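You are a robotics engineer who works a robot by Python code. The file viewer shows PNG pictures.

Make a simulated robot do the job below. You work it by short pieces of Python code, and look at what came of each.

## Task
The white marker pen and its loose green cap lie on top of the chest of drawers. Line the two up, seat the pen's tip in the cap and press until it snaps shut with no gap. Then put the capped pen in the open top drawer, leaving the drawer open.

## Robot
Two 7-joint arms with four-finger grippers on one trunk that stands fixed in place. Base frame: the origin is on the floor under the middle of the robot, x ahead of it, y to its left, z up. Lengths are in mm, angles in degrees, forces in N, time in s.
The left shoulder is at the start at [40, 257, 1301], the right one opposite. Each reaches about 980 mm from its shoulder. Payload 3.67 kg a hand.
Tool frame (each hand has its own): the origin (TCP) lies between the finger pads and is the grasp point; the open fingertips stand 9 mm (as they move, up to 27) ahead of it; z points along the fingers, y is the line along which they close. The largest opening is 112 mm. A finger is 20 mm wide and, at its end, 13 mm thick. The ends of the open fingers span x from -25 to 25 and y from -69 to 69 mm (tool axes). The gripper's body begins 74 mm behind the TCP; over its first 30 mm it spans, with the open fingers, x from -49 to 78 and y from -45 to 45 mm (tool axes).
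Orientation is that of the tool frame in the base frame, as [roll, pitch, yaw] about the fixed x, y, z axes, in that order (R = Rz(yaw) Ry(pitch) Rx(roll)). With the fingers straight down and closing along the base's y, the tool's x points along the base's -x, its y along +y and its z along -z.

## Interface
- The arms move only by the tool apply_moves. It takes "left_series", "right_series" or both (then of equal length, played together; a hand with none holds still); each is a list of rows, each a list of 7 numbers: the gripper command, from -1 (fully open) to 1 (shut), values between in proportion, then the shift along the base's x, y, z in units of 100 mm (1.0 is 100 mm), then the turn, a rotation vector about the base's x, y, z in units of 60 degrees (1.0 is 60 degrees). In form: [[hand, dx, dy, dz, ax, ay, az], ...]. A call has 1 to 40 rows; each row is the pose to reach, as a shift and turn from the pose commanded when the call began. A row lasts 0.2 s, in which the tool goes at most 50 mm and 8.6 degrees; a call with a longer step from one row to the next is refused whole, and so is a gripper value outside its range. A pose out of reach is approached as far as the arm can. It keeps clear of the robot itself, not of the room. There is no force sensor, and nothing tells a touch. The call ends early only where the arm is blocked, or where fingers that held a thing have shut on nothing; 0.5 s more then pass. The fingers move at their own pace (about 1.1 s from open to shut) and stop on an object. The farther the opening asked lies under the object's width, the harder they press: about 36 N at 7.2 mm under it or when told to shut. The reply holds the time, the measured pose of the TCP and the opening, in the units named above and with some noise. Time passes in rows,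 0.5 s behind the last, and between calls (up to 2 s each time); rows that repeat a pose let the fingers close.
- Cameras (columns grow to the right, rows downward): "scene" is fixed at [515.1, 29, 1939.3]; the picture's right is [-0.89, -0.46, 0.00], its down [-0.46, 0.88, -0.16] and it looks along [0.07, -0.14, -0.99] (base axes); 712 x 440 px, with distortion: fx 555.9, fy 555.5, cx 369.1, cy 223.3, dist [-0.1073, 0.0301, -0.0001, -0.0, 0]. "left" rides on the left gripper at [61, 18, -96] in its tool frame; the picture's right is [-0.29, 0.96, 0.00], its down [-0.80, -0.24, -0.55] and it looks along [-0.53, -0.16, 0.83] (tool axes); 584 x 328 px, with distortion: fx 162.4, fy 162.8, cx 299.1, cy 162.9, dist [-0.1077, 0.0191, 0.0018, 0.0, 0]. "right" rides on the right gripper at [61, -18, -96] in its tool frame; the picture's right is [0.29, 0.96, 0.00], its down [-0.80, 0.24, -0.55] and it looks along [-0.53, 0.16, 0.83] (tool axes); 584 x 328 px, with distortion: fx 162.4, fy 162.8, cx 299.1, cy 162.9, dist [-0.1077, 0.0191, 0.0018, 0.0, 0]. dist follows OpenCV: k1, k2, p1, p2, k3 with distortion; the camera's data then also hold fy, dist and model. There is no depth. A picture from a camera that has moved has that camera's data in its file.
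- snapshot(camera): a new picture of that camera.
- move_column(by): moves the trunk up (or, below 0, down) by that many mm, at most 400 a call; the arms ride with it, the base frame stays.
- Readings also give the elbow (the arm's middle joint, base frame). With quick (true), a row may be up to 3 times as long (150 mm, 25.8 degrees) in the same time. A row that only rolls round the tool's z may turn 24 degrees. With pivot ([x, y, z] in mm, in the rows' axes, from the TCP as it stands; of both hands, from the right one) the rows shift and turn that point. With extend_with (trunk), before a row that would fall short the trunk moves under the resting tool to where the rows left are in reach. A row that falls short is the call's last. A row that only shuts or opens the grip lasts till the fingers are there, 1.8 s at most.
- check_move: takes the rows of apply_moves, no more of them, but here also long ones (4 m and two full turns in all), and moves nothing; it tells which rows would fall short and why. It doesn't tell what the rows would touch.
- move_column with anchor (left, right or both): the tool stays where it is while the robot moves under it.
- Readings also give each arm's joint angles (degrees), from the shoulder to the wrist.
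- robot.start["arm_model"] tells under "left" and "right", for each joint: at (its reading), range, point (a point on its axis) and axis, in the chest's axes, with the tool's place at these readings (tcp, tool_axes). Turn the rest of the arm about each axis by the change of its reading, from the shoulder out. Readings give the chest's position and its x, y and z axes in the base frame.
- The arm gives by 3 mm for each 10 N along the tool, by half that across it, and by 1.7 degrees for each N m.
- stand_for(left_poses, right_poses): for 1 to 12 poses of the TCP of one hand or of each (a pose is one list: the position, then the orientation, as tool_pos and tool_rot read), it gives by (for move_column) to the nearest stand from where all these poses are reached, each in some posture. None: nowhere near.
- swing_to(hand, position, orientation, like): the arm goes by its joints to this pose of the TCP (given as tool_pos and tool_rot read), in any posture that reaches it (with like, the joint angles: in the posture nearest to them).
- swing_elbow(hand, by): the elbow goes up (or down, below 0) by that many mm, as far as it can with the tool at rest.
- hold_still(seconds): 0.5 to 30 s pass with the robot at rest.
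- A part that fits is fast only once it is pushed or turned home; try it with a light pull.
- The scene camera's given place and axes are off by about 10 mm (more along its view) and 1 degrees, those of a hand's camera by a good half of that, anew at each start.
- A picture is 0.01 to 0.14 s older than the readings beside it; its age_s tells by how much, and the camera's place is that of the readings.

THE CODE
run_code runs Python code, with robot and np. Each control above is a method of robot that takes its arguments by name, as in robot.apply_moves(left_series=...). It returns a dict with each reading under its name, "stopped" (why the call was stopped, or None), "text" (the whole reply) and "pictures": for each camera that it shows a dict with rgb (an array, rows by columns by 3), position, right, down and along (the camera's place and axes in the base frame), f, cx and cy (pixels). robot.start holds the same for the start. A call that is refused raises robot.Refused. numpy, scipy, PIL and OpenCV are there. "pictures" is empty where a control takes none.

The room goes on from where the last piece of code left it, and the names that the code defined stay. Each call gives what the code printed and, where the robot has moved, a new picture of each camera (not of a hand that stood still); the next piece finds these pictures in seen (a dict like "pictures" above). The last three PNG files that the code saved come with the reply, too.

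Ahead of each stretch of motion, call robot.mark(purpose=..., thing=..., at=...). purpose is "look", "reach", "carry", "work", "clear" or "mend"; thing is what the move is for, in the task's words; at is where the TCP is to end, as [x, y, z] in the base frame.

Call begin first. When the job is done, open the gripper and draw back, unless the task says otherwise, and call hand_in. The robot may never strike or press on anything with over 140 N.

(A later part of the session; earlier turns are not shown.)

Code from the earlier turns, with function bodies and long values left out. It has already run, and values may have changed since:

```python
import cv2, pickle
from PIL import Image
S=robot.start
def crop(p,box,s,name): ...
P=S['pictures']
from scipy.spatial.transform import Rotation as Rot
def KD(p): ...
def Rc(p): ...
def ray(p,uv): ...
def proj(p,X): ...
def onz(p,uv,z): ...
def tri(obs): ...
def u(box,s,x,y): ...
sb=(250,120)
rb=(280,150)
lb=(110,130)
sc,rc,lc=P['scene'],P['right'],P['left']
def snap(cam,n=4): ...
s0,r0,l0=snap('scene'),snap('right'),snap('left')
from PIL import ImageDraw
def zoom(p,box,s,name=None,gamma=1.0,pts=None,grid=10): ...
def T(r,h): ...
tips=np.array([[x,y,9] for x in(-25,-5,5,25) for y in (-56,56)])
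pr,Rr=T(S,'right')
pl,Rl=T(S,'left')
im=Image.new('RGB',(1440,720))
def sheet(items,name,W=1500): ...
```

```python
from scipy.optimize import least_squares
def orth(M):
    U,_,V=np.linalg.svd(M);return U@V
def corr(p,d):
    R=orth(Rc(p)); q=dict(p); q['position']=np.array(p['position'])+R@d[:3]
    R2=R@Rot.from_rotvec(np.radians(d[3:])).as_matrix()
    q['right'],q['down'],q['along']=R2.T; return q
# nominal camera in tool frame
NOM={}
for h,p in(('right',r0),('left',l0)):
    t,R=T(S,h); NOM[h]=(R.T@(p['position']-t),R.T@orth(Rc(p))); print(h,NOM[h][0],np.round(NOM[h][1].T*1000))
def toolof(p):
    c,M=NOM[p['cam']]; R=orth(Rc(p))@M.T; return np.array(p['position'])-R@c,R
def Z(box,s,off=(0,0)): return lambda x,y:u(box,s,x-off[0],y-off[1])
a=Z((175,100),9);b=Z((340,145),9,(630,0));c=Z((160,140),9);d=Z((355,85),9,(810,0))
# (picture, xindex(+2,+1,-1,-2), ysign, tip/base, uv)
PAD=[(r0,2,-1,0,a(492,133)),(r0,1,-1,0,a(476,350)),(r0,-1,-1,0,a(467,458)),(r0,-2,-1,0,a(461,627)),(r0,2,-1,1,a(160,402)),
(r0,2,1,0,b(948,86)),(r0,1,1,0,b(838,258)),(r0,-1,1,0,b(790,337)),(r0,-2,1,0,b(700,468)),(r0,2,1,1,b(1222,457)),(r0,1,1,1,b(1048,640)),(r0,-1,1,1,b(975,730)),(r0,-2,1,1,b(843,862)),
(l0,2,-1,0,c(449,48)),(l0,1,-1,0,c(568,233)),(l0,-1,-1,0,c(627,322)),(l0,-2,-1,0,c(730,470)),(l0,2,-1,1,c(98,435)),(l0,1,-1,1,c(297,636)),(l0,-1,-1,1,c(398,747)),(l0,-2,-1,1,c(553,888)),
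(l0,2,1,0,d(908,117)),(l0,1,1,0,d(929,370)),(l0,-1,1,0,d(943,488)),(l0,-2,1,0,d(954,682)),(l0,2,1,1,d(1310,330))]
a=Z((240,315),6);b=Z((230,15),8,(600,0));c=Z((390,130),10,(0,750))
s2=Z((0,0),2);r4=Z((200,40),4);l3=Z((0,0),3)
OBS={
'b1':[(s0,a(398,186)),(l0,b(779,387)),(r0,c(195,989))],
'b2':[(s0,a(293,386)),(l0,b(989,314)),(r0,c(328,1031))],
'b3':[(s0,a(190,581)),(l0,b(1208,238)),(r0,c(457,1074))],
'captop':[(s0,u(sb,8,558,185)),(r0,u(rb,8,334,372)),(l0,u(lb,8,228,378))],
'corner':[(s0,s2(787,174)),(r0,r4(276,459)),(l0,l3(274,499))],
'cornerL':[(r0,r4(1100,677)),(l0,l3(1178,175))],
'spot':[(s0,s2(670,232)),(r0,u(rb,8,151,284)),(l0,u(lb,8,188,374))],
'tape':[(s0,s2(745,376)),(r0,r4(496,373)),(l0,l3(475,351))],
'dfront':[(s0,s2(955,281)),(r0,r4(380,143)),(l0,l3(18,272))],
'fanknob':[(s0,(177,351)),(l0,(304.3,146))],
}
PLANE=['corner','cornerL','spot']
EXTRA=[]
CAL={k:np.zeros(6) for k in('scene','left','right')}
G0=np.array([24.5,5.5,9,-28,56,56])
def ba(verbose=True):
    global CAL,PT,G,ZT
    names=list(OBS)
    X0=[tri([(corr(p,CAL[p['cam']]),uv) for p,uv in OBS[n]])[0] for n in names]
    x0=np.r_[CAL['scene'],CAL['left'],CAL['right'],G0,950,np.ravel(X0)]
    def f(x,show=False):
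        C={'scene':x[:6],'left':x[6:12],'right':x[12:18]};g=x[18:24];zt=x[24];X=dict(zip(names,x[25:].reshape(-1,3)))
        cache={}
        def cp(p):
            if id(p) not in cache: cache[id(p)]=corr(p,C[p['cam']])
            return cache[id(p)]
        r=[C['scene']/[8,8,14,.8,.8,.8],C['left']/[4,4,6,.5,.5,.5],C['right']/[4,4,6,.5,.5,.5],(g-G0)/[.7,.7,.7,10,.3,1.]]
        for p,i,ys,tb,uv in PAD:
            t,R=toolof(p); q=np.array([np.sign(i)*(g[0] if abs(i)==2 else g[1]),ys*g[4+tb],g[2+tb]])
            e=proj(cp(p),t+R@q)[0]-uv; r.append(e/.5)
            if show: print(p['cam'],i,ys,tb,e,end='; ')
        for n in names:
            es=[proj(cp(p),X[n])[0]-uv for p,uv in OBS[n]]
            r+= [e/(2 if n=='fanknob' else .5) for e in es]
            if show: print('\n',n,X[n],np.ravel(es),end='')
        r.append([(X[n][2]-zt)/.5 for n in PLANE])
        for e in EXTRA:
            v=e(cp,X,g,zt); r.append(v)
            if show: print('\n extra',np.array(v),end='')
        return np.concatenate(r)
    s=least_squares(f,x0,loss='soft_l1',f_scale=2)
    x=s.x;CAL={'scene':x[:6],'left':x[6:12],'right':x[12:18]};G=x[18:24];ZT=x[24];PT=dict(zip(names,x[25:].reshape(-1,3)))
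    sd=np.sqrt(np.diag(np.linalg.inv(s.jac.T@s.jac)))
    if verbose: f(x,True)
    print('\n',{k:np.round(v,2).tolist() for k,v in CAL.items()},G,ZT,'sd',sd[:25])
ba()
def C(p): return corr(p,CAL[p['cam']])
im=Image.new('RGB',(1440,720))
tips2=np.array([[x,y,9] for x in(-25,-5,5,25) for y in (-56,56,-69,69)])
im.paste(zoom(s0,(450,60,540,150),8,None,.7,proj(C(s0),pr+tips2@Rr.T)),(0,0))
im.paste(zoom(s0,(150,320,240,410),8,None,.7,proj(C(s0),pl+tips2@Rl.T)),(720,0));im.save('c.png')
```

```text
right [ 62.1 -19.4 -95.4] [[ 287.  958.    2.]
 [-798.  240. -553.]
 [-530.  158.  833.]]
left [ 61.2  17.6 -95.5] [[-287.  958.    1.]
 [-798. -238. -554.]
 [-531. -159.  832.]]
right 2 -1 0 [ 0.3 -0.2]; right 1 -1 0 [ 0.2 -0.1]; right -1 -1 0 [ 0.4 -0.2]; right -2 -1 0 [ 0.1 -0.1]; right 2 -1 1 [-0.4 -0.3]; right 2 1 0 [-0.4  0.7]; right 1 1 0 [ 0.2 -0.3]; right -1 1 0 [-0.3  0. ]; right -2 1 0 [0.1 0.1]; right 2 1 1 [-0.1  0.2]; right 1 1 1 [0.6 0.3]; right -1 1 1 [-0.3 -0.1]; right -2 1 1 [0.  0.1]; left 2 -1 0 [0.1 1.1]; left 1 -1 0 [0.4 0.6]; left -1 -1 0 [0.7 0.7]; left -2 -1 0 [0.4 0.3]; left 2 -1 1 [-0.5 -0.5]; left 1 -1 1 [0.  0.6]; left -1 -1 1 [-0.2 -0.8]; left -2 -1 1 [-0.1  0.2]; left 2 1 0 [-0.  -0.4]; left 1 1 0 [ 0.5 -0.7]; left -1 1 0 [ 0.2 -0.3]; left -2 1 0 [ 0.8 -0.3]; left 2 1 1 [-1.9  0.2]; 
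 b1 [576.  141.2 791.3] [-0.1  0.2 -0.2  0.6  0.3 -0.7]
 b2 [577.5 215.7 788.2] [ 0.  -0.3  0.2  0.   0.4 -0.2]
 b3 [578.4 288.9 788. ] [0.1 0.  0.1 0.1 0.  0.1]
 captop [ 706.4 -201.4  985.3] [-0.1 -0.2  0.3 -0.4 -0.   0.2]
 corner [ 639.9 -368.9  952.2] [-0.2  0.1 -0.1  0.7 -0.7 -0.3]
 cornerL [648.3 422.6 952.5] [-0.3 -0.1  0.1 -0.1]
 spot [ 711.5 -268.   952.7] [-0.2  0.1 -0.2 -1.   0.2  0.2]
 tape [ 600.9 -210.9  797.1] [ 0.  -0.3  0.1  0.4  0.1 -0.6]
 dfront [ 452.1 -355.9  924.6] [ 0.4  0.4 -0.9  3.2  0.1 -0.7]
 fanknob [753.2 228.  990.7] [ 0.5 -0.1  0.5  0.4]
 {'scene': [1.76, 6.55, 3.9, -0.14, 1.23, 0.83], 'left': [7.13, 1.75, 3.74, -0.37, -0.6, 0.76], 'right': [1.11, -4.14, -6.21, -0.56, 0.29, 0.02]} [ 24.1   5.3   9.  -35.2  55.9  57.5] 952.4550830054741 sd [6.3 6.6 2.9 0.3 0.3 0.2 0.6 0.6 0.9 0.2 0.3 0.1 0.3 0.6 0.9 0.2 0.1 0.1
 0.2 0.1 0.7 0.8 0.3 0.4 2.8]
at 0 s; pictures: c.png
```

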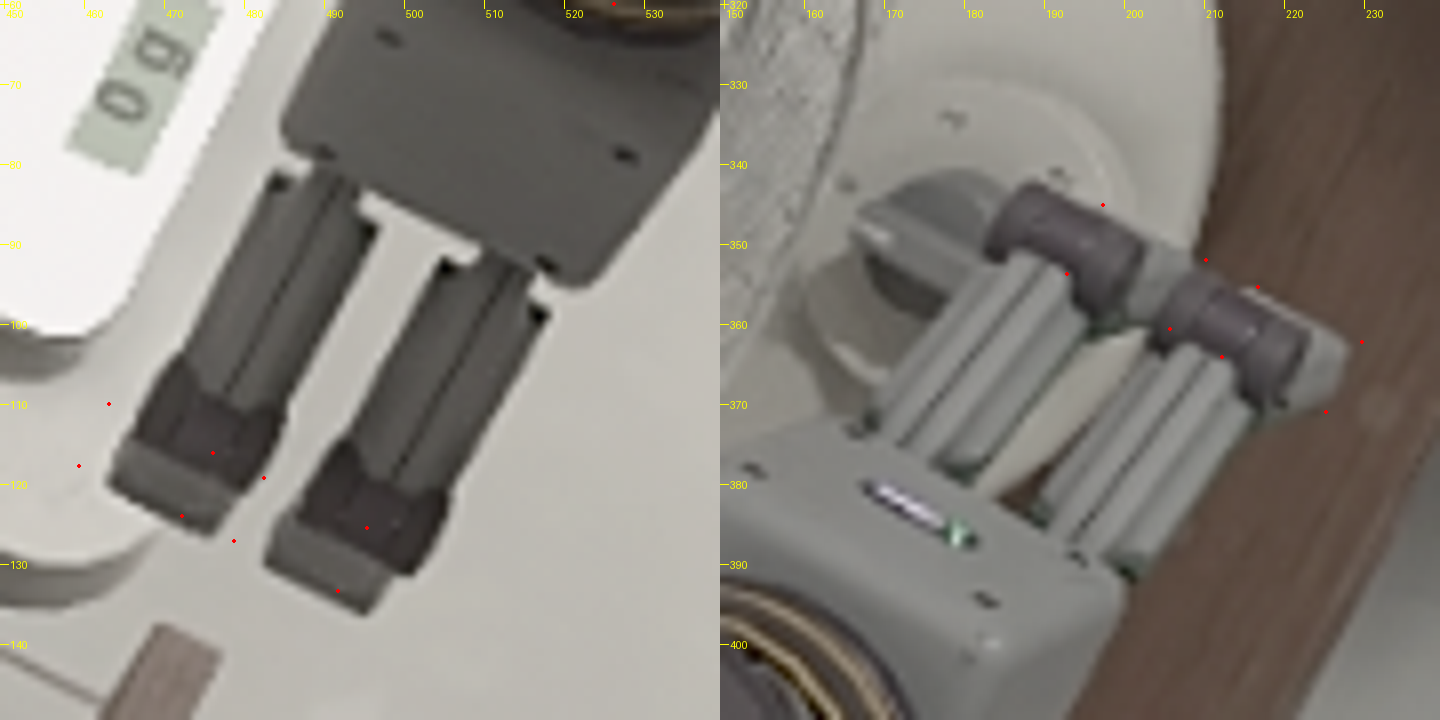

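```python
NOM['right']=(np.array([61.3,-18.2,-95.7]),orth(np.array([[.287,.958,0],[-.798,.239,-.5535],[-.5303,.159,.8328]]).T))
NOM['left']=(np.array([61.3,18.2,-95.7]),orth(np.array([[-.287,.958,0],[-.798,-.239,-.5535],[-.5303,-.159,.8328]]).T))
OBS['dfront']=OBS['dfront'][::2]
def ex_f(cp,X,g,zt):
    t,R=toolof(r0); e1=proj(cp(s0),t+R@[0,68,6])[0]-u((450,60),8,237.5,550)
    t,R=toolof(l0); e2=proj(cp(s0),t+R@[8.8,-68,6])[0]-u((150,320),8,1271-720,300)
    return np.r_[e1,e2]/.8
EXTRA=[ex_f];ba()
sC=C(s0)
for n,uv in dict(tip=(513,228),sh=(458,316),band=(272,665),end=(215,768),e1=(184,750),e2=(250,785),s1=(425,305),s2=(491,333)).items():
    print(n,onz(sC,u(sb,8,*uv),ZT+8.5))
print('cap',onz(sC,u(sb,8,572,222),ZT),[onz(sC,u(sb,8,*q),ZT+34) for q in((528,187),(592,183))])
print('drawer front inner',[onz(sC,s2(*q),925) for q in((940,277),(640,878))],'top edge',[onz(sC,s2(*q),ZT) for q in((787,174),(415,878))])
for z in (1150,1250,1300,1350): print(z,[onz(sC,s2(*q),z) for q in((300,525),(345,600),(270,740),(150,690),(70,878))])
print([onz(C(l0),q,z) for q in((325,190),) for z in (1030,1060,1090)])
```

```text
right 2 -1 0 [ 0.3 -0.1]; right 1 -1 0 [ 0.3 -0.1]; right -1 -1 0 [ 0.5 -0.2]; right -2 -1 0 [ 0.1 -0.1]; right 2 -1 1 [-0.4 -0.4]; right 2 1 0 [-0.5  0.6]; right 1 1 0 [ 0.2 -0.3]; right -1 1 0 [-0.3  0. ]; right -2 1 0 [0.1 0.1]; right 2 1 1 [-0.2  0.1]; right 1 1 1 [0.6 0.3]; right -1 1 1 [-0.4 -0. ]; right -2 1 1 [0.  0.2]; left 2 -1 0 [-0.   0.6]; left 1 -1 0 [0.2 0.3]; left -1 -1 0 [0.4 0.5]; left -2 -1 0 [0.  0.2]; left 2 -1 1 [-0.4 -0.9]; left 1 -1 1 [0.1 0.5]; left -1 -1 1 [-0.1 -0.8]; left -2 -1 1 [-0.1  0.4]; left 2 1 0 [ 0.2 -0.1]; left 1 1 0 [ 0.5 -0.6]; left -1 1 0 [ 0.1 -0.2]; left -2 1 0 [ 0.4 -0.4]; left 2 1 1 [-0.9  0.3]; 
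 b1 [576.8 142.3 785.7] [-0.1  0.1 -0.2  0.4  0.2 -0.5]
 b2 [577.7 217.4 782. ] [-0.1 -0.4  0.2 -0.1  0.4 -0.2]
 b3 [578.  291.4 781.3] [-0.  -0.1  0.   0.   0.1 -0.1]
 captop [ 711.3 -201.9  979.9] [ 0.1  0.1 -0.1  0.   0.   0.1]
 corner [ 646.4 -371.2  945. ] [-0.1  0.2 -0.2  1.8 -0.7 -0.2]
 cornerL [648.5 428.5 945.4] [-0.1 -0.5  0.1  0.1]
 spot [ 717.5 -269.2  945.6] [-0.   0.2 -0.5 -0.6  0.4  0. ]
 tape [ 605.2 -211.8  789.1] [ 0.2 -0.1 -0.3  1.2  0.1 -0.8]
 dfront [ 458.6 -360.5  917.6] [ 0.1  0.  -0.   0.1]
 fanknob [753.1 229.7 991.5] [ 0.4 -0.1  0.4  0.3]
 extra [ 0.1 -1.3 -0.   0.6]
 {'scene': [3.75, -0.68, 3.4, -0.43, 0.97, 0.21], 'left': [4.75, 2.44, 3.55, -0.27, 0.17, 0.62], 'right': [0.42, -4.84, -7.06, -0.41, 0.13, -0.03]} [ 24.2   5.3   8.8 -35.6  56.   57.5] 945.3523925618083 sd [3.9 3.2 1.9 0.2 0.3 0.1 0.5 0.6 0.8 0.2 0.2 0.1 0.3 0.6 0.9 0.2 0.1 0.1
 0.2 0.1 0.7 0.8 0.3 0.4 2.6]
tip [ 721.2 -194.5  953.9]
sh [ 722.5 -170.4  953.9]
band [721.5 -79.8 953.9]
end [721.7 -53.3 953.9]
e1 [729.9 -53.7 953.9]
e2 [712.9 -53.5 953.9]
s1 [ 730.5 -169.2  953.9]
s2 [ 714.  -170.3  953.9]
cap [ 711.6 -203.9  945.4] [array([ 717.3, -198.7,  979.4]), array([ 705. , -206. ,  979.4])]
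drawer front inner [array([ 473.5, -354.6,  925. ]), array([471.5, 261.1, 925. ])] top edge [array([ 646.5, -371.5,  945.4]), array([645.3, 347.3, 945.4])]
1150 [array([ 809.9,  105.6, 1150. ]), array([ 754.3,  136.7, 1150. ]), array([ 753.8,  246.9, 1150. ]), array([ 848.5,  258.3, 1150. ]), array([ 834.7,  399.7, 1150. ])]
1250 [array([ 772.1,   95.5, 1250. ]), array([ 723.5,  122.6, 1250. ]), array([ 723.1,  218.8, 1250. ]), array([ 805.7,  228.8, 1250. ]), array([ 793.7,  352.2, 1250. ])]
1300 [array([ 753.1,   90.5, 1300. ]), array([ 708.1,  115.6, 1300. ]), array([ 707.7,  204.8, 1300. ]), array([ 784.3,  214. , 1300. ]), array([ 773.2,  328.4, 1300. ])]
1350 [array([ 734.2,   85.4, 1350. ]), array([ 692.7,  108.6, 1350. ]), array([ 692.4,  190.8, 1350. ]), array([ 763. ,  199.3, 1350. ]), array([ 752.7,  304.7, 1350. ])]
[array([ 842.8,  246.2, 1030. ]), array([ 813.7,  248. , 1060. ]), array([ 784.7,  249.8, 1090. ])]
at 0 s; pictures: none, as the robot has not moved
```

```python
print([onz(sC,s2(*q),1315)-pr for q in((1188,100),(1186,138),(1137,110))],[onz(sC,s2(*q),1345)-pr for q in((950,100),(985,42))])
print(toolof(r0),toolof(l0))
DOWN=np.diag([-1.,1,-1])
def Rz(a): return Rot.from_euler('z',a,degrees=True).as_matrix()
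def Rx(a): return Rot.from_euler('x',a,degrees=True).as_matrix()
def Ry(a): return Rot.from_euler('y',a,degrees=True).as_matrix()
CMD={'left':[toolof(l0)[0],DOWN.copy(),112.],'right':[toolof(r0)[0],DOWN.copy(),112.]}
def gcmd(o): return float(np.clip(1-2*o/112,-1,1))
def row(h,p,R,o):
    p0,R0,_=CMD[h]
    return [gcmd(o)]+list((np.array(p,float)-p0)/100)+list(np.degrees(Rot.from_matrix(R@R0.T).as_rotvec())/60)
RL=Rz(90)@DOWN; RR=Rx(90)@DOWN
print(robot.check_move(left_series=[row('left',[660,60,1150],Rz(40)@DOWN,60),row('left',[722,-125,1030],RL,45),row('left',[722,-125,975],RL,45),row('left',[700,-20,1065],RL,45),row('left',[700,-100,1065],RL,45),row('left',[560,-40,1065],RL,45),row('left',[560,-40,800],RL,45)])['text'])
print(robot.check_move(right_series=[row('right',[711,-330,1080],DOWN,45),row('right',[711,-203,1030],DOWN,45),row('right',[711,-203,985],DOWN,45),row('right',[700,-203,1046],RR,45),row('right',[700,-100,1046],RR,45)])['text'])
```

```text
[array([-80.1, -46.1, 106.8]), array([-88.5, -22. , 106.8]), array([-54.1, -24.1, 106.8])] [array([ 49.8,  41.8, 136.8]), array([ 47. ,  -1.6, 136.8])]
(array([ 479. , -339. , 1207.9]), array([[-1., -0.,  0.],
       [-0.,  1.,  0.],
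       [-0.,  0., -1.]])) (array([ 661.1,  239.5, 1181.1]), array([[-1., -0., -0.],
       [-0.,  1.,  0.],
       [ 0.,  0., -1.]]))
left hand would fall short: row 2, 3, 4 (row 2: joint 2 at its end (1 is at the shoulder); short by 43.0 mm and 9.0 degrees; another posture of the arm reaches the last pose; with extend_with the robot looks for a place from which the rows are in reach)
right hand would fall short: row 4, 5 (row 4: joint 7 at its end (1 is at the shoulder); short by 18.0 mm and 26.0 degrees; another posture of the arm reaches the last pose; with extend_with the robot looks for a place from which the rows are in reach)
at 0 s; pictures: scene
```

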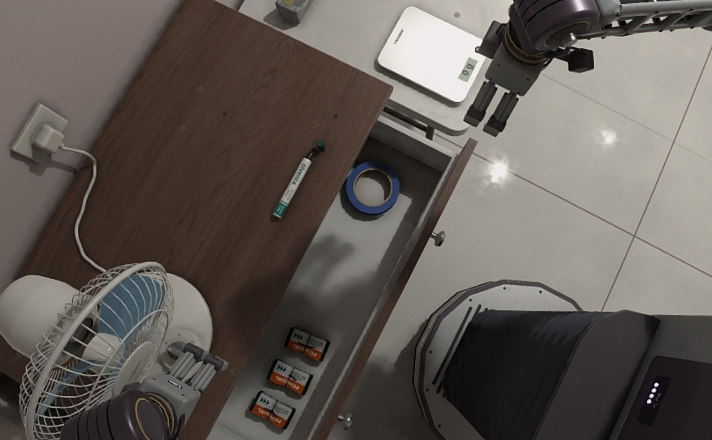

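```python
AM=S['arm_model'];CH=np.array(S['chest position']);CA=np.array(S['chest axes']).T
def fk(h,q,ch=CH):
    m=AM[h];R=np.eye(3);t=np.zeros(3);pts=[]
    for i in range(7):
        ax=np.array(m['axis'][i]);ax=ax/np.linalg.norm(ax);p=np.array(m['point'][i])
        pts.append(ch+CA@(R@p+t))
        Ri=Rot.from_rotvec(ax*np.radians(q[i]-m['at'][i])).as_matrix()
        t=t+R@(p-Ri@p);R=R@Ri
    return ch+CA@(R@m['tcp']+t),CA@R@np.array(m['tool_axes']).T,pts
for e in (2,10,20,30,40):
    q=list(AM['left']['at']);q[3]=e;_,_,pts=fk('left',q);print(e,np.linalg.norm(pts[5]-pts[1]))
for y in (-95,-110):
  for a,b in((4,0),(6,0),(8,0),(10,0),(6,4),(8,4),(12,0)):
    R=Rx(-b)@Ry(-a)@RL; g=np.array([722,y,954.5])-R[:,2]*21
    t=robot.check_move(left_series=[row('left',[660,60,1150],Rz(40)@DOWN,60),row('left',g-R[:,2]*55,R,45),row('left',g,R,45)])['text']
    print(y,a,b,round(np.linalg.norm(g-R[:,2]*221.5-[39.6,256,1301])),t[:150])
for a in (-35,-45,-60,-90):
    R=Rz(a)@DOWN
    print(a,robot.check_move(right_series=[row('right',[711,-330,1080],R,45),row('right',[711,-203,1030],R,45),row('right',[711,-203,985],R,45),row('right',[690,-203,1046],Rx(90)@R,45),row('right',[690,-140,1046],Rx(90)@R,45)])['text'])
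```

```text
2 751.9766247949146
10 753.7571478405787
20 750.8403324756665
30 742.2326630686313
40 728.0004537788749
-95 4 0 760 every row is in reach
-95 6 0 752 every row is in reach
-95 8 0 745 every row is in reach
-95 10 0 738 every row is in reach
-95 6 4 745 every row is in reach
-95 8 4 738 every row is in reach
-95 12 0 731 every row is in reach
-110 4 0 767 left hand would fall short: row 3 (row 3: joint 2 at its end (1 is at the shoulder); short by 46.0 mm and 0.0 degrees; no clear posture reaches the la
-110 6 0 759 every row is in reach
-110 8 0 752 every row is in reach
-110 10 0 745 every row is in reach
-110 6 4 752 every row is in reach
-110 8 4 744 every row is in reach
-110 12 0 738 every row is in reach
-35 every row is in reach
-45 every row is in reach
-60 every row is in reach
-90 every row is in reach
at 0 s; pictures: scene
```

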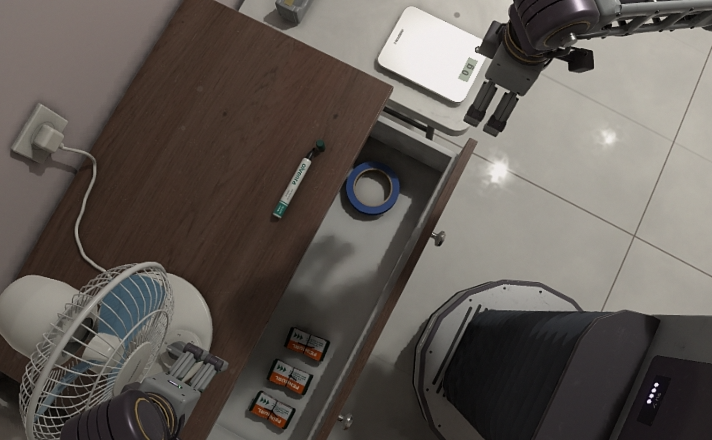

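```python
from scipy.interpolate import PchipInterpolator
def path(h,wps):
    p0,R0,o0=CMD[h]
    V=[np.r_[p0,0,0,0]]+[np.r_[np.array(p,float),np.degrees(Rot.from_matrix(R@R0.T).as_rotvec())] for p,R in wps]
    V=np.array(V);seg=np.maximum(np.linalg.norm(np.diff(V[:,:3],axis=0),axis=1)/50,np.linalg.norm(np.diff(V[:,3:],axis=0),axis=1)/8.6)+1e-6
    s=np.r_[0,np.cumsum(seg)];return PchipInterpolator(s/s[-1],V),s[-1]
def ease(n,r=.25):
    t=(np.arange(n)+.5)/n;v=np.minimum(1,np.minimum(t,1-t)/r+.15);return np.cumsum(v)/v.sum()
def mk(spec,n=None,speed=.75):
    P_={h:path(h,w) for h,(w,o) in spec.items()}
    if n is None: n=max(2,int(np.ceil(max(L for f,L in P_.values())/speed/.82)))
    while True:
        out={};ok=True
        for h,(f,L) in P_.items():
            V=f(ease(n));o=spec[h][1]; o=CMD[h][2] if o is None else o
            d=np.diff(np.vstack([f(0),V]),axis=0)
            if np.linalg.norm(d[:,:3],axis=1).max()>49 or np.linalg.norm(d[:,3:],axis=1).max()>8.4: ok=False
            out[h+'_series']=[[gcmd(o)]+list(map(float,(v[:3]-CMD[h][0])/100))+list(map(float,v[3:]/60)) for v in V]
        if ok: return out
        n+=1
LOG=[]
def go(n=None,speed=.75,**spec):
    global last
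    rows=mk(spec,n,speed); last=robot.apply_moves(**rows);LOG.append(last)
    for h,(w,o) in spec.items(): CMD[h]=[np.array(w[-1][0],float),w[-1][1],CMD[h][2] if o is None else o]
    rep(last);return last
def rep(r):
    print('stopped:',r['stopped'],'clock',r['clock'],'chest',r['chest position'])
    for h in('left','right'):
        t,R=T(r,h);print(h,t,'err',t-CMD[h][0],'rot err',np.degrees(Rot.from_matrix(R@CMD[h][1].T).as_rotvec()),'gap',r[h+'_finger_gap'],r[h+'_joint angles'],r[h+'_elbow'])
    if r['stopped']: print(r['text'])
RLg=Ry(-8)@RL; RRg=Rz(-45)@DOWN
gL=np.array([722,-110,955.])-RLg[:,2]*21; preL=gL+[-6,0,50]
robot.mark(purpose='reach',thing='white marker pen',at=preL.tolist())
r=robot.move_column(by=-70);print(r['text'])
for h in CMD: CMD[h][0]=CMD[h][0]+[0,0,-70]
spec=dict(left=([([665,70,1095],Ry(-4)@Rz(40)@DOWN),(preL,RLg)],40),right=([([690,-335,1070],RRg)],44))
t=robot.check_move(**mk(spec))['text'];print(t)
if 'short' not in t: go(**spec)
```

```text
clock: 1.4
left_tool_pos: [660.1, 239.5, 1112.0]
left_tool_rot: [179.9, -0.1, 180.0]
left_finger_gap: 112.0
left_joint angles: [75.9, 33.9, -52.4, 78.5, 70.7, -115.6, 36.2]
left_elbow: [341.5, 431.6, 1172.7]
right_tool_pos: [477.5, -336.3, 1139.0]
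right_tool_rot: [179.9, 0.0, -180.0]
right_finger_gap: 111.8
right_joint angles: [83.1, 70.8, -62.9, 115.1, -83.2, 109.3, -135.1]
right_elbow: [182.1, -579.8, 1227.7]
trunk travel left (down, up): [-351.0, 162.0]
chest position: [4.8, -1.1, 1228.7]
chest axes: [[1.0, 0.0, -0.0047], [0.0, 1.0, 0.0006], [0.0047, -0.0006, 1.0]]
every row is in reach
stopped: None clock 6.3 chest [7.5, -1.7, 1229.0]
left [ 710.3 -107.5 1026.5] err [-2.8  2.5  0.7] rot err [-0.   0.2  0. ] gap 40.6 [83.8, -10.5, -69.8, 38.9, 63.5, -92.8, 136.1] [377.6, 164.6, 1206.4]
right [ 687.7 -333.9 1071.6] err [-2.3  1.1  1.6] rot err [-0.1  0.1 -0.1] gap 43.5 [83.9, 42.8, -70.0, 70.8, -100.0, 103.3, -108.9] [317.7, -471.1, 1211.6]
at 6 s; pictures: scene, right, left
```

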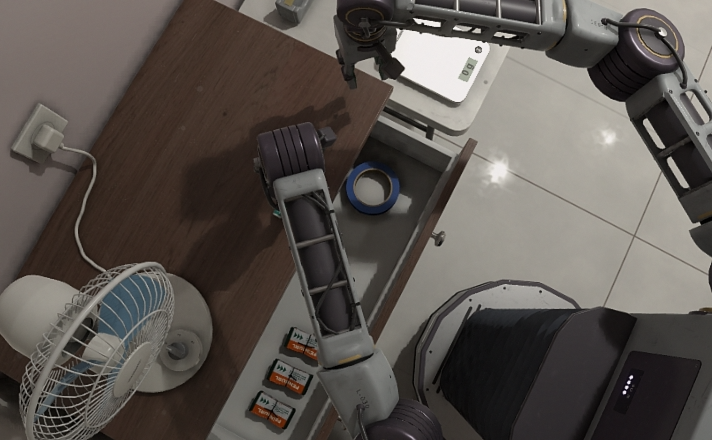

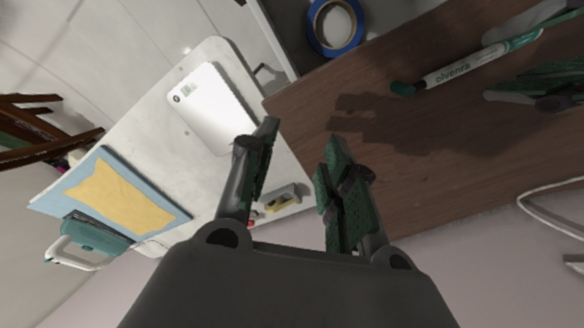

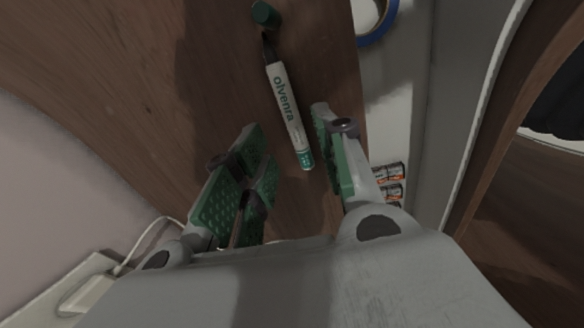

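```python
s1,r1,l1=snap('scene'),snap('right'),snap('left')
print(toolof(r1)[0],toolof(l1)[0])
for h in('left','right'):
    q=dict(last['pictures'].get(h,seen[h]));q['cam']=h;print(toolof(q)[0],seen[h]['position'])
zoom(l1,(225,0,345,180),7,'a.png',.6,proj(C(l1),[PT['captop'],[722.5,-170.4,953.9],[721.7,-53.3,953.9]]))
zoom(r1,(370,10,584,125),7,'b.png',.6,proj(C(r1),[PT['captop'],[722.5,-170.4,953.9],[721.7,-53.3,953.9]]))
print(sheet([zoom(r1,(235,85,375,215),6,None,.6,proj(C(r1),[PT['spot'],PT['corner']])),zoom(l1,(365,150,415,215),10,None,.6,proj(C(l1),[PT['b1'],PT['b2']]))],'c.png'))
```

```text
[ 688.9 -334.9 1071.2] [ 710.5 -106.6 1026.9]
[ 710.5 -106.6 1026.9] [ 679.5 -168.  1119.2]
[ 688.9 -334.9 1071.2] [ 632.9 -304.2 1166.9]
[(0, 0), (840, 0)]
at 6 s; pictures: a.png, b.png, c.png
```

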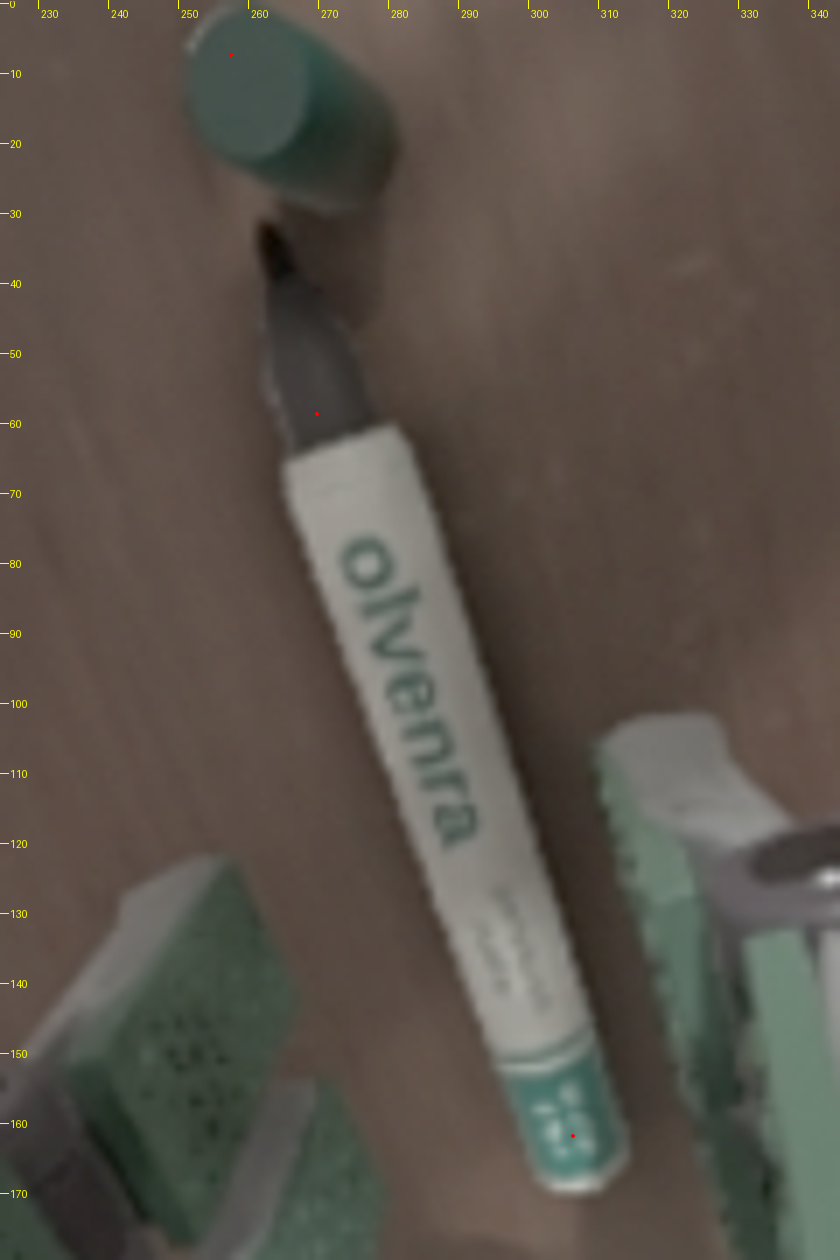

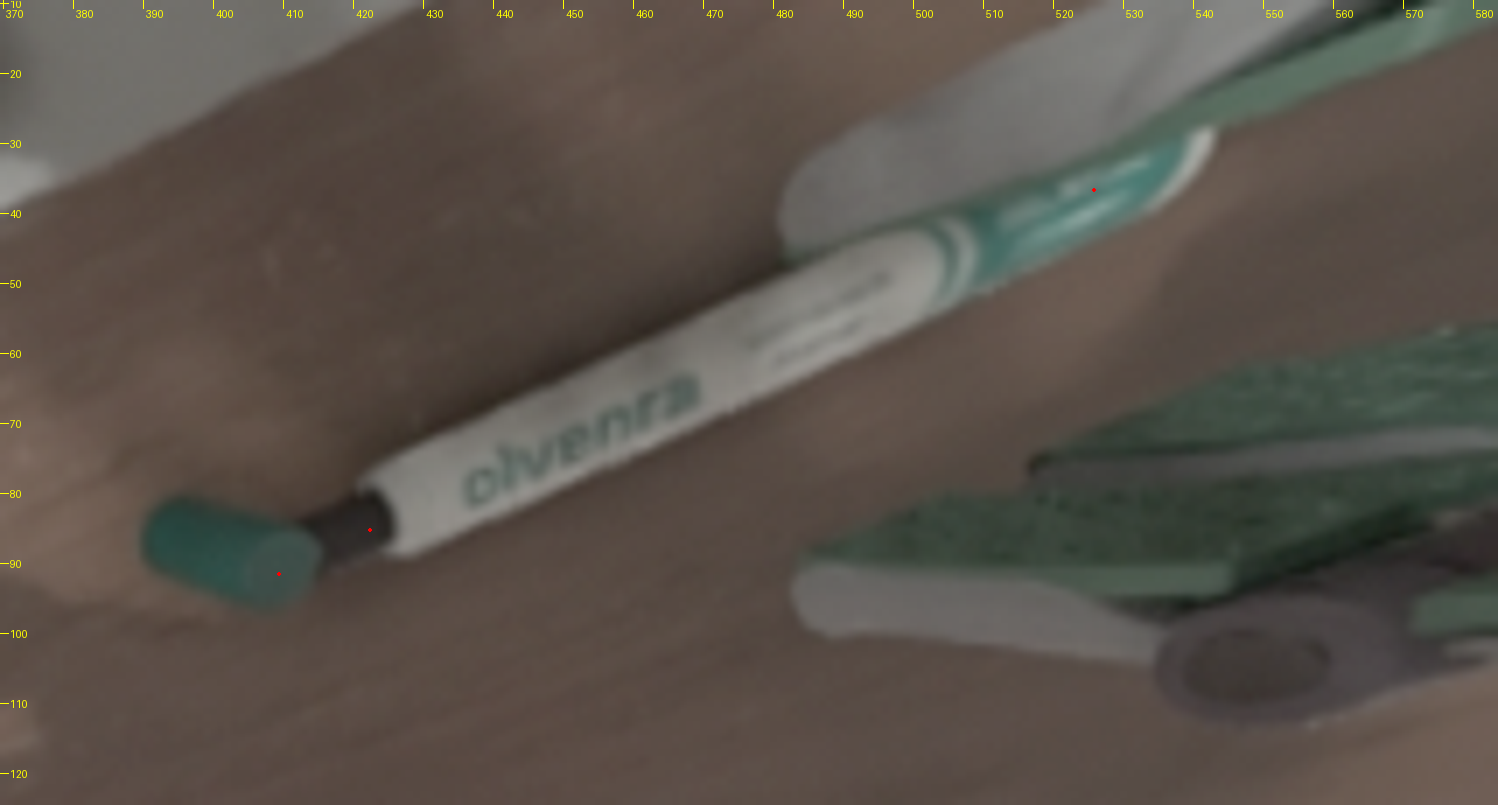

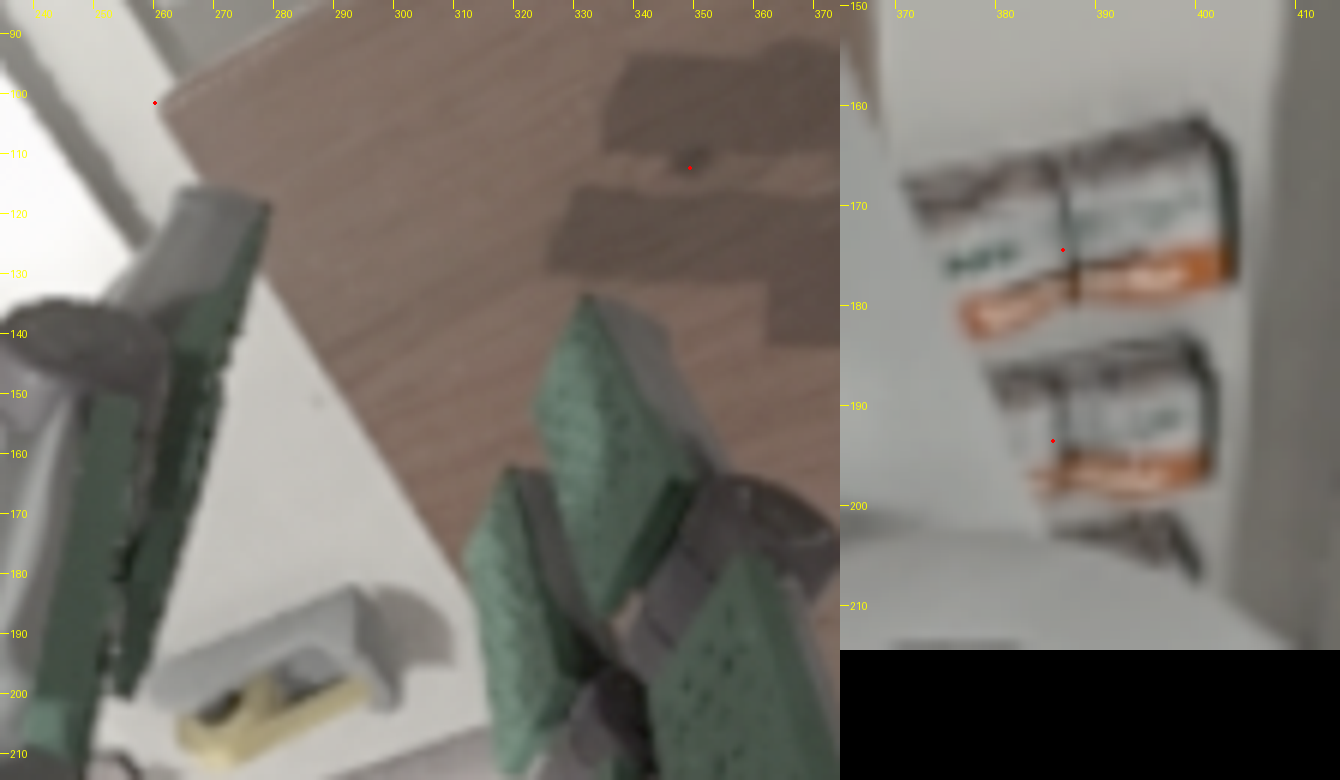

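```python
a=Z((225,0),7);b=Z((370,10),7);c=Z((235,85),6);d=Z((365,150),10,(840,0))
OBS['captop']+=[(l1,a(248,81)),(r1,b(281,568))]
OBS['o']=[(s0,u(sb,8,430,363)),(l1,a(366,561)),(r1,b(480,489))]
OBS['a']=[(s0,u(sb,8,351,503)),(l1,a(458,829)),(r1,b(683,395))]
OBS['e']=[(l1,a(417,693)),(r1,b(575,443))]
OBS['spot']+=[(r1,c(690,160))];OBS['corner']+=[(r1,c(155,104))]
OBS['b1']+=[(l1,d(1073,273))];OBS['b2']+=[(l1,d(1064,461))]
OBS['tip']=[(s0,u(sb,8,514,226)),(l1,a(266,221))]
OBS['Lf1']=[(l1,a(233,857)),(r1,b(797,558))]
OBS['Lf2']=[(l1,a(327,1077)),(r1,b(1028,458))]
OBS['Lf3']=[(l1,a(590,740)),(r1,b(785,268))]
def ex_l(cp,X,g,zt):
    t,R=toolof(l1);A=[R.T@(X[n]-t) for n in('Lf1','Lf2','Lf3')]
    return np.array([A[0][0]-g[0],A[1][0]+g[1],A[2][0]-g[0],A[0][1]+20.2,A[1][1]+20.2,A[2][1]-20.2,A[0][2]-A[1][2],A[0][2]-A[2][2]])/.4
EXTRA=[ex_f,ex_l];ba()
t,R=toolof(l1);print([R.T@(PT[n]-t) for n in('Lf1','Lf2','Lf3')])
```

```text
right 2 -1 0 [ 0.3 -0.1]; right 1 -1 0 [0.2 0. ]; right -1 -1 0 [ 0.4 -0.1]; right -2 -1 0 [-0.   0.1]; right 2 -1 1 [-0.2 -0.2]; right 2 1 0 [-0.8  0.4]; right 1 1 0 [-0.  -0.4]; right -1 1 0 [-0.5 -0.1]; right -2 1 0 [-0.  0.]; right 2 1 1 [-0.2 -0.2]; right 1 1 1 [0.6 0.2]; right -1 1 1 [-0.3 -0.1]; right -2 1 1 [0.1 0.3]; left 2 -1 0 [0.1 0.5]; left 1 -1 0 [0.2 0.3]; left -1 -1 0 [0.4 0.5]; left -2 -1 0 [0.  0.4]; left 2 -1 1 [-0.5 -1. ]; left 1 -1 1 [0.  0.6]; left -1 -1 1 [-0.3 -0.6]; left -2 -1 1 [-0.2  0.8]; left 2 1 0 [0.1 0.1]; left 1 1 0 [ 0.4 -0.4]; left -1 1 0 [-0. -0.]; left -2 1 0 [ 0.3 -0.2]; left 2 1 1 [-1.1  0.2]; 
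 b1 [574.2 143.7 790.5] [-0.2  0.2 -0.2  0.4  0.3 -0.3  0.1 -0.2]
 b2 [574.8 218.4 786.8] [-0.  -0.3  0.2 -0.2  0.4 -0.1 -0.1 -0.1]
 b3 [575.  292.2 786. ] [-0.  -0.1  0.1 -0.1  0.1 -0. ]
 captop [ 709.9 -200.3  981.8] [ 0.1 -0.   0.1  0.4 -0.1  0.3  0.2  0.1 -0.2  0.1]
 corner [ 645.7 -369.8  946.4] [-0.1 -0.1 -0.2  2.4 -0.6 -0.   0.  -0.3]
 cornerL [646.1 429.6 947. ] [-0.7 -1.   0.2 -0. ]
 spot [ 715.6 -267.2  946.9] [ 0.2  0.3 -0.2 -0.4  0.3 -0.   0.   0.2]
 tape [ 603.1 -209.8  791.2] [ 0.3 -0.1 -0.3  1.4  0.2 -0.8]
 dfront [ 457.6 -358.6  920.2] [ 0.1  0.1 -0.   0.1]
 fanknob [751.1 230.6 993.4] [ 0.5 -0.1  0.4  0.3]
 o [ 719.5 -153.5  964.8] [-0.2  0.3 -0.  -0.3  0.1  0.1]
 a [ 719.5 -116.6  964.8] [-0.2  0.7  0.  -0.6  0.3  0.3]
 e [ 719.2 -135.5  964. ] [-0.  0. -0. -0.]
 tip [ 720.1 -193.8  954.6] [-0.  -0.3  0.1  0.1]
 Lf1 [ 734.9 -131.2 1002. ] [ 0.4 -0.3  0.1 -0.4]
 Lf2 [ 735.  -101.3 1002.3] [ 0.9 -0.3  0.  -0. ]
 Lf3 [ 693.9 -131.4  996.2] [-0.3  0.2  0.4  0.1]
 extra [ 0.4 -1.3 -0.  -0.3]
 extra [ 0.2  0.   0.8 -1.7 -1.8  0.9  0.5 -0.7]
 {'scene': [1.47, -3.96, 2.71, -0.71, 1.14, 0.09], 'left': [4.71, 3.13, 1.79, 0.04, 0.21, 0.56], 'right': [-0.16, -4.51, -8.93, -0.26, 0.41, 0.11]} [ 24.5   5.3   8.8 -36.4  56.7  58.2] 946.751095843932 sd [3.  2.9 1.7 0.2 0.2 0.1 0.2 0.5 0.8 0.1 0.1 0.1 0.2 0.5 0.8 0.1 0.1 0.1
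 0.2 0.1 0.7 0.7 0.3 0.3 1.7]
[array([ 24.6, -20.9,  27.9]), array([ -5.3, -20.9,  27.7]), array([24.9, 20.5, 28.2])]
at 6 s; pictures: none, as the robot has not moved
```

```python
from scipy.ndimage import map_coordinates
def sil(p,A,B,r,ts):
    ax=(B-A)/np.linalg.norm(B-A);out=[]
    for t in ts:
        c=A+(B-A)*t;v=p['position']-c;v-=ax*(v@ax);D=np.linalg.norm(v);v/=D;w=np.cross(ax,v)
        rr=r if np.isscalar(r) else r[0]+(r[1]-r[0])*t
        for s in(-1,1): out.append((c+rr*(rr/D*v+s*np.sqrt(1-(rr/D)**2)*w),s*w))
    return out
def edges(p,A,B,r,ts,sign=-1,rng=3,feat=None):
    g=np.sqrt(p['rgb'].astype(float).mean(2)) if feat is None else feat;E=[];ax=(B-A)/np.linalg.norm(B-A)
    for X,w in sil(p,A,B,r,ts):
        q,qa,qw=proj(p,[X,X+ax,X+w]);n=np.array([-(qa-q)[1],(qa-q)[0]]);n/=np.linalg.norm(n);n*=np.sign(n@(qw-q))
        s=np.arange(-rng,rng,.1);L=q+s[:,None]*n;v=map_coordinates(g,[L[:,1],L[:,0]],order=3)
        E.append(L[np.argmax(sign*np.gradient(v))])
    return E
def linedist(p,uv,A,B):
    o,d=ray(p,uv);n=np.cross(d,B-A);n/=np.linalg.norm(n);return abs((A-o)@n)
A=np.array([720,-168,955.7]);B=np.array([719.5,-51,955.7])
EE=[(C(p),edges(C(p),A,B,8.6,ts)) for p,ts in((l1,np.linspace(.05,.72,15)),(r1,np.linspace(.05,.5,12)),(s0,np.linspace(.05,.72,12)))]
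def f(x): return [(linedist(p,e,np.array([x[0],-168,x[2]]),np.array([x[1],-51,x[2]]))-x[3+i]) for i,(p,E) in enumerate(EE) for e in E]
s=least_squares(f,[720,719.5,955.7,8.6,8.6,8.6],loss='soft_l1',f_scale=.3);print(s.x,np.std(s.fun))
print([onz(C(l1),a(*q),955.7) for q in((283,463),(400,425),(535,1175),(628,1150))])
print([onz(C(l1),a(*q),981.8) for q in((186,85),(308,77),(250,158),(243,3))],[onz(C(l1),a(*q),947) for q in((400,140),(340,213),(383,190))])
```

```text
[720.3 720.5 955.3   8.9   9.    8.4] 0.20483907526737435
[array([ 728.5, -167.6,  955.7]), array([ 711.9, -167. ,  955.7]), array([729.9, -47.9, 955.7]), array([712.1, -49.7, 955.7])]
[array([ 716. , -202.4,  981.8]), array([ 704.2, -198.6,  981.8]), array([ 712.3, -194.4,  981.8]), array([ 707.9, -206.3,  981.8])] [array([ 702.8, -197.7,  947. ]), array([ 712.7, -192.8,  947. ]), array([ 706.6, -193.4,  947. ])]
at 6 s; pictures: none, as the robot has not moved
```

```python
CMD['left'][0]=toolof(l1)[0];CMD['right'][0]=toolof(r1)[0]
RLg=Ry(-6.5)@RL
gL=np.array([720.4,-111,955.5])-RLg[:,2]*22.5;print(gL)
spec=dict(left=([(gL,RLg)],30))
t=robot.check_move(**mk(spec,n=5))['text'];print(t)
if 'short' not in t:
    robot.mark(purpose='reach',thing='white marker pen',at=gL.tolist())
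    go(n=5,**spec)
    l2=snap('left',2);r2=snap('right',2);t,R=toolof(l2);print(t,t-gL)
    def grip(h,o):
        global last
        last=robot.apply_moves(**{h+'_series':[[gcmd(o),0,0,0,0,0,0]]});CMD[h][2]=o;rep(last)
    if np.linalg.norm(t-gL)<2.2 and not last['stopped']: grip('left',0)
```

```text
[ 717.9 -111.   977.9]
every row is in reach
stopped: None clock 7.6 chest [7.3, -2.6, 1229.0]
left [ 718.  -114.3  979.3] err [ 0.1 -3.3  1.4] rot err [-0.1  0.3 -0.1] gap 30.3 [82.0, -16.0, -69.7, 27.4, 62.4, -88.2, 131.2] [367.9, 131.4, 1195.9]
right [ 688.4 -333.8 1071.8] err [-0.5  1.1  0.6] rot err [-0.1  0.1 -0.1] gap 43.5 [83.9, 42.9, -70.0, 70.9, -99.9, 103.4, -108.8] [317.7, -471.1, 1211.6]
[ 718.6 -114.3  981.4] [ 0.7 -3.3  3.6]
at 8 s; pictures: scene, left
```

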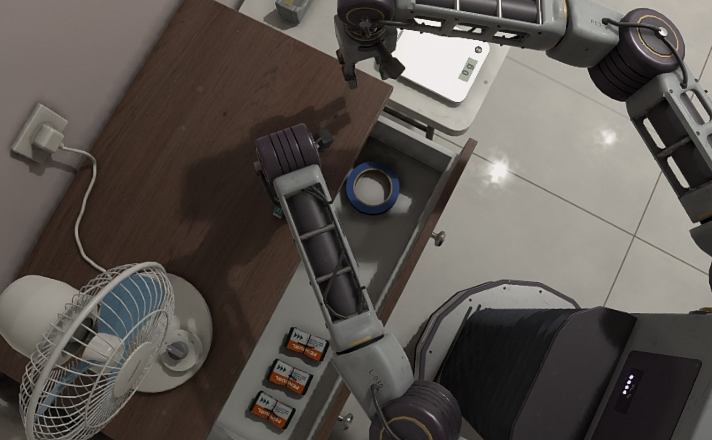

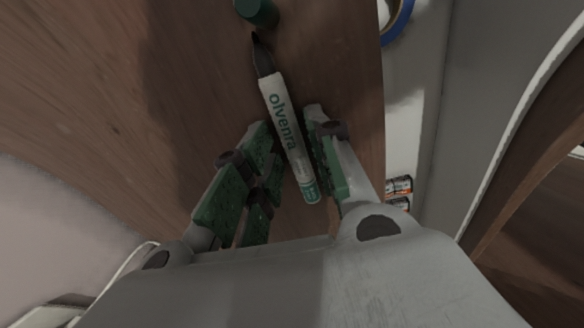

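```python
t,R=toolof(l2)
tp=np.array([[x,y,28] for x in(-24.5,-5.3,5.3,24.5) for y in (-15.7,15.7)])
pts=[PT[n] for n in('captop','o','e','a','tip')]+list(t+tp@R.T)
zoom(l2,(215,0,345,210),6,'a.png',.6,proj(C(l2),pts))
zoom(r2,(370,10,584,125),7,'b.png',.6,proj(C(r1),pts))
print(toolof(r2)[0],toolof(r1)[0])
for r in LOG:
    for h in('left','right'): print(h,fk(h,r[h+'_joint angles'],np.array([6.5,-1.5,1229]))[0],r[h+'_tool_pos'])
```

```text
[ 689.8 -334.6 1071.2] [ 688.9 -334.9 1071.2]
left [ 704.5 -106.5 1031.4] [710.3, -107.5, 1026.5]
right [ 683.6 -331.9 1076.9] [687.7, -333.9, 1071.6]
left [ 712.7 -112.8  984.5] [718.0, -114.3, 979.3]
right [ 682.8 -332.3 1077. ] [688.4, -333.8, 1071.8]
at 8 s; pictures: a.png, b.png
```

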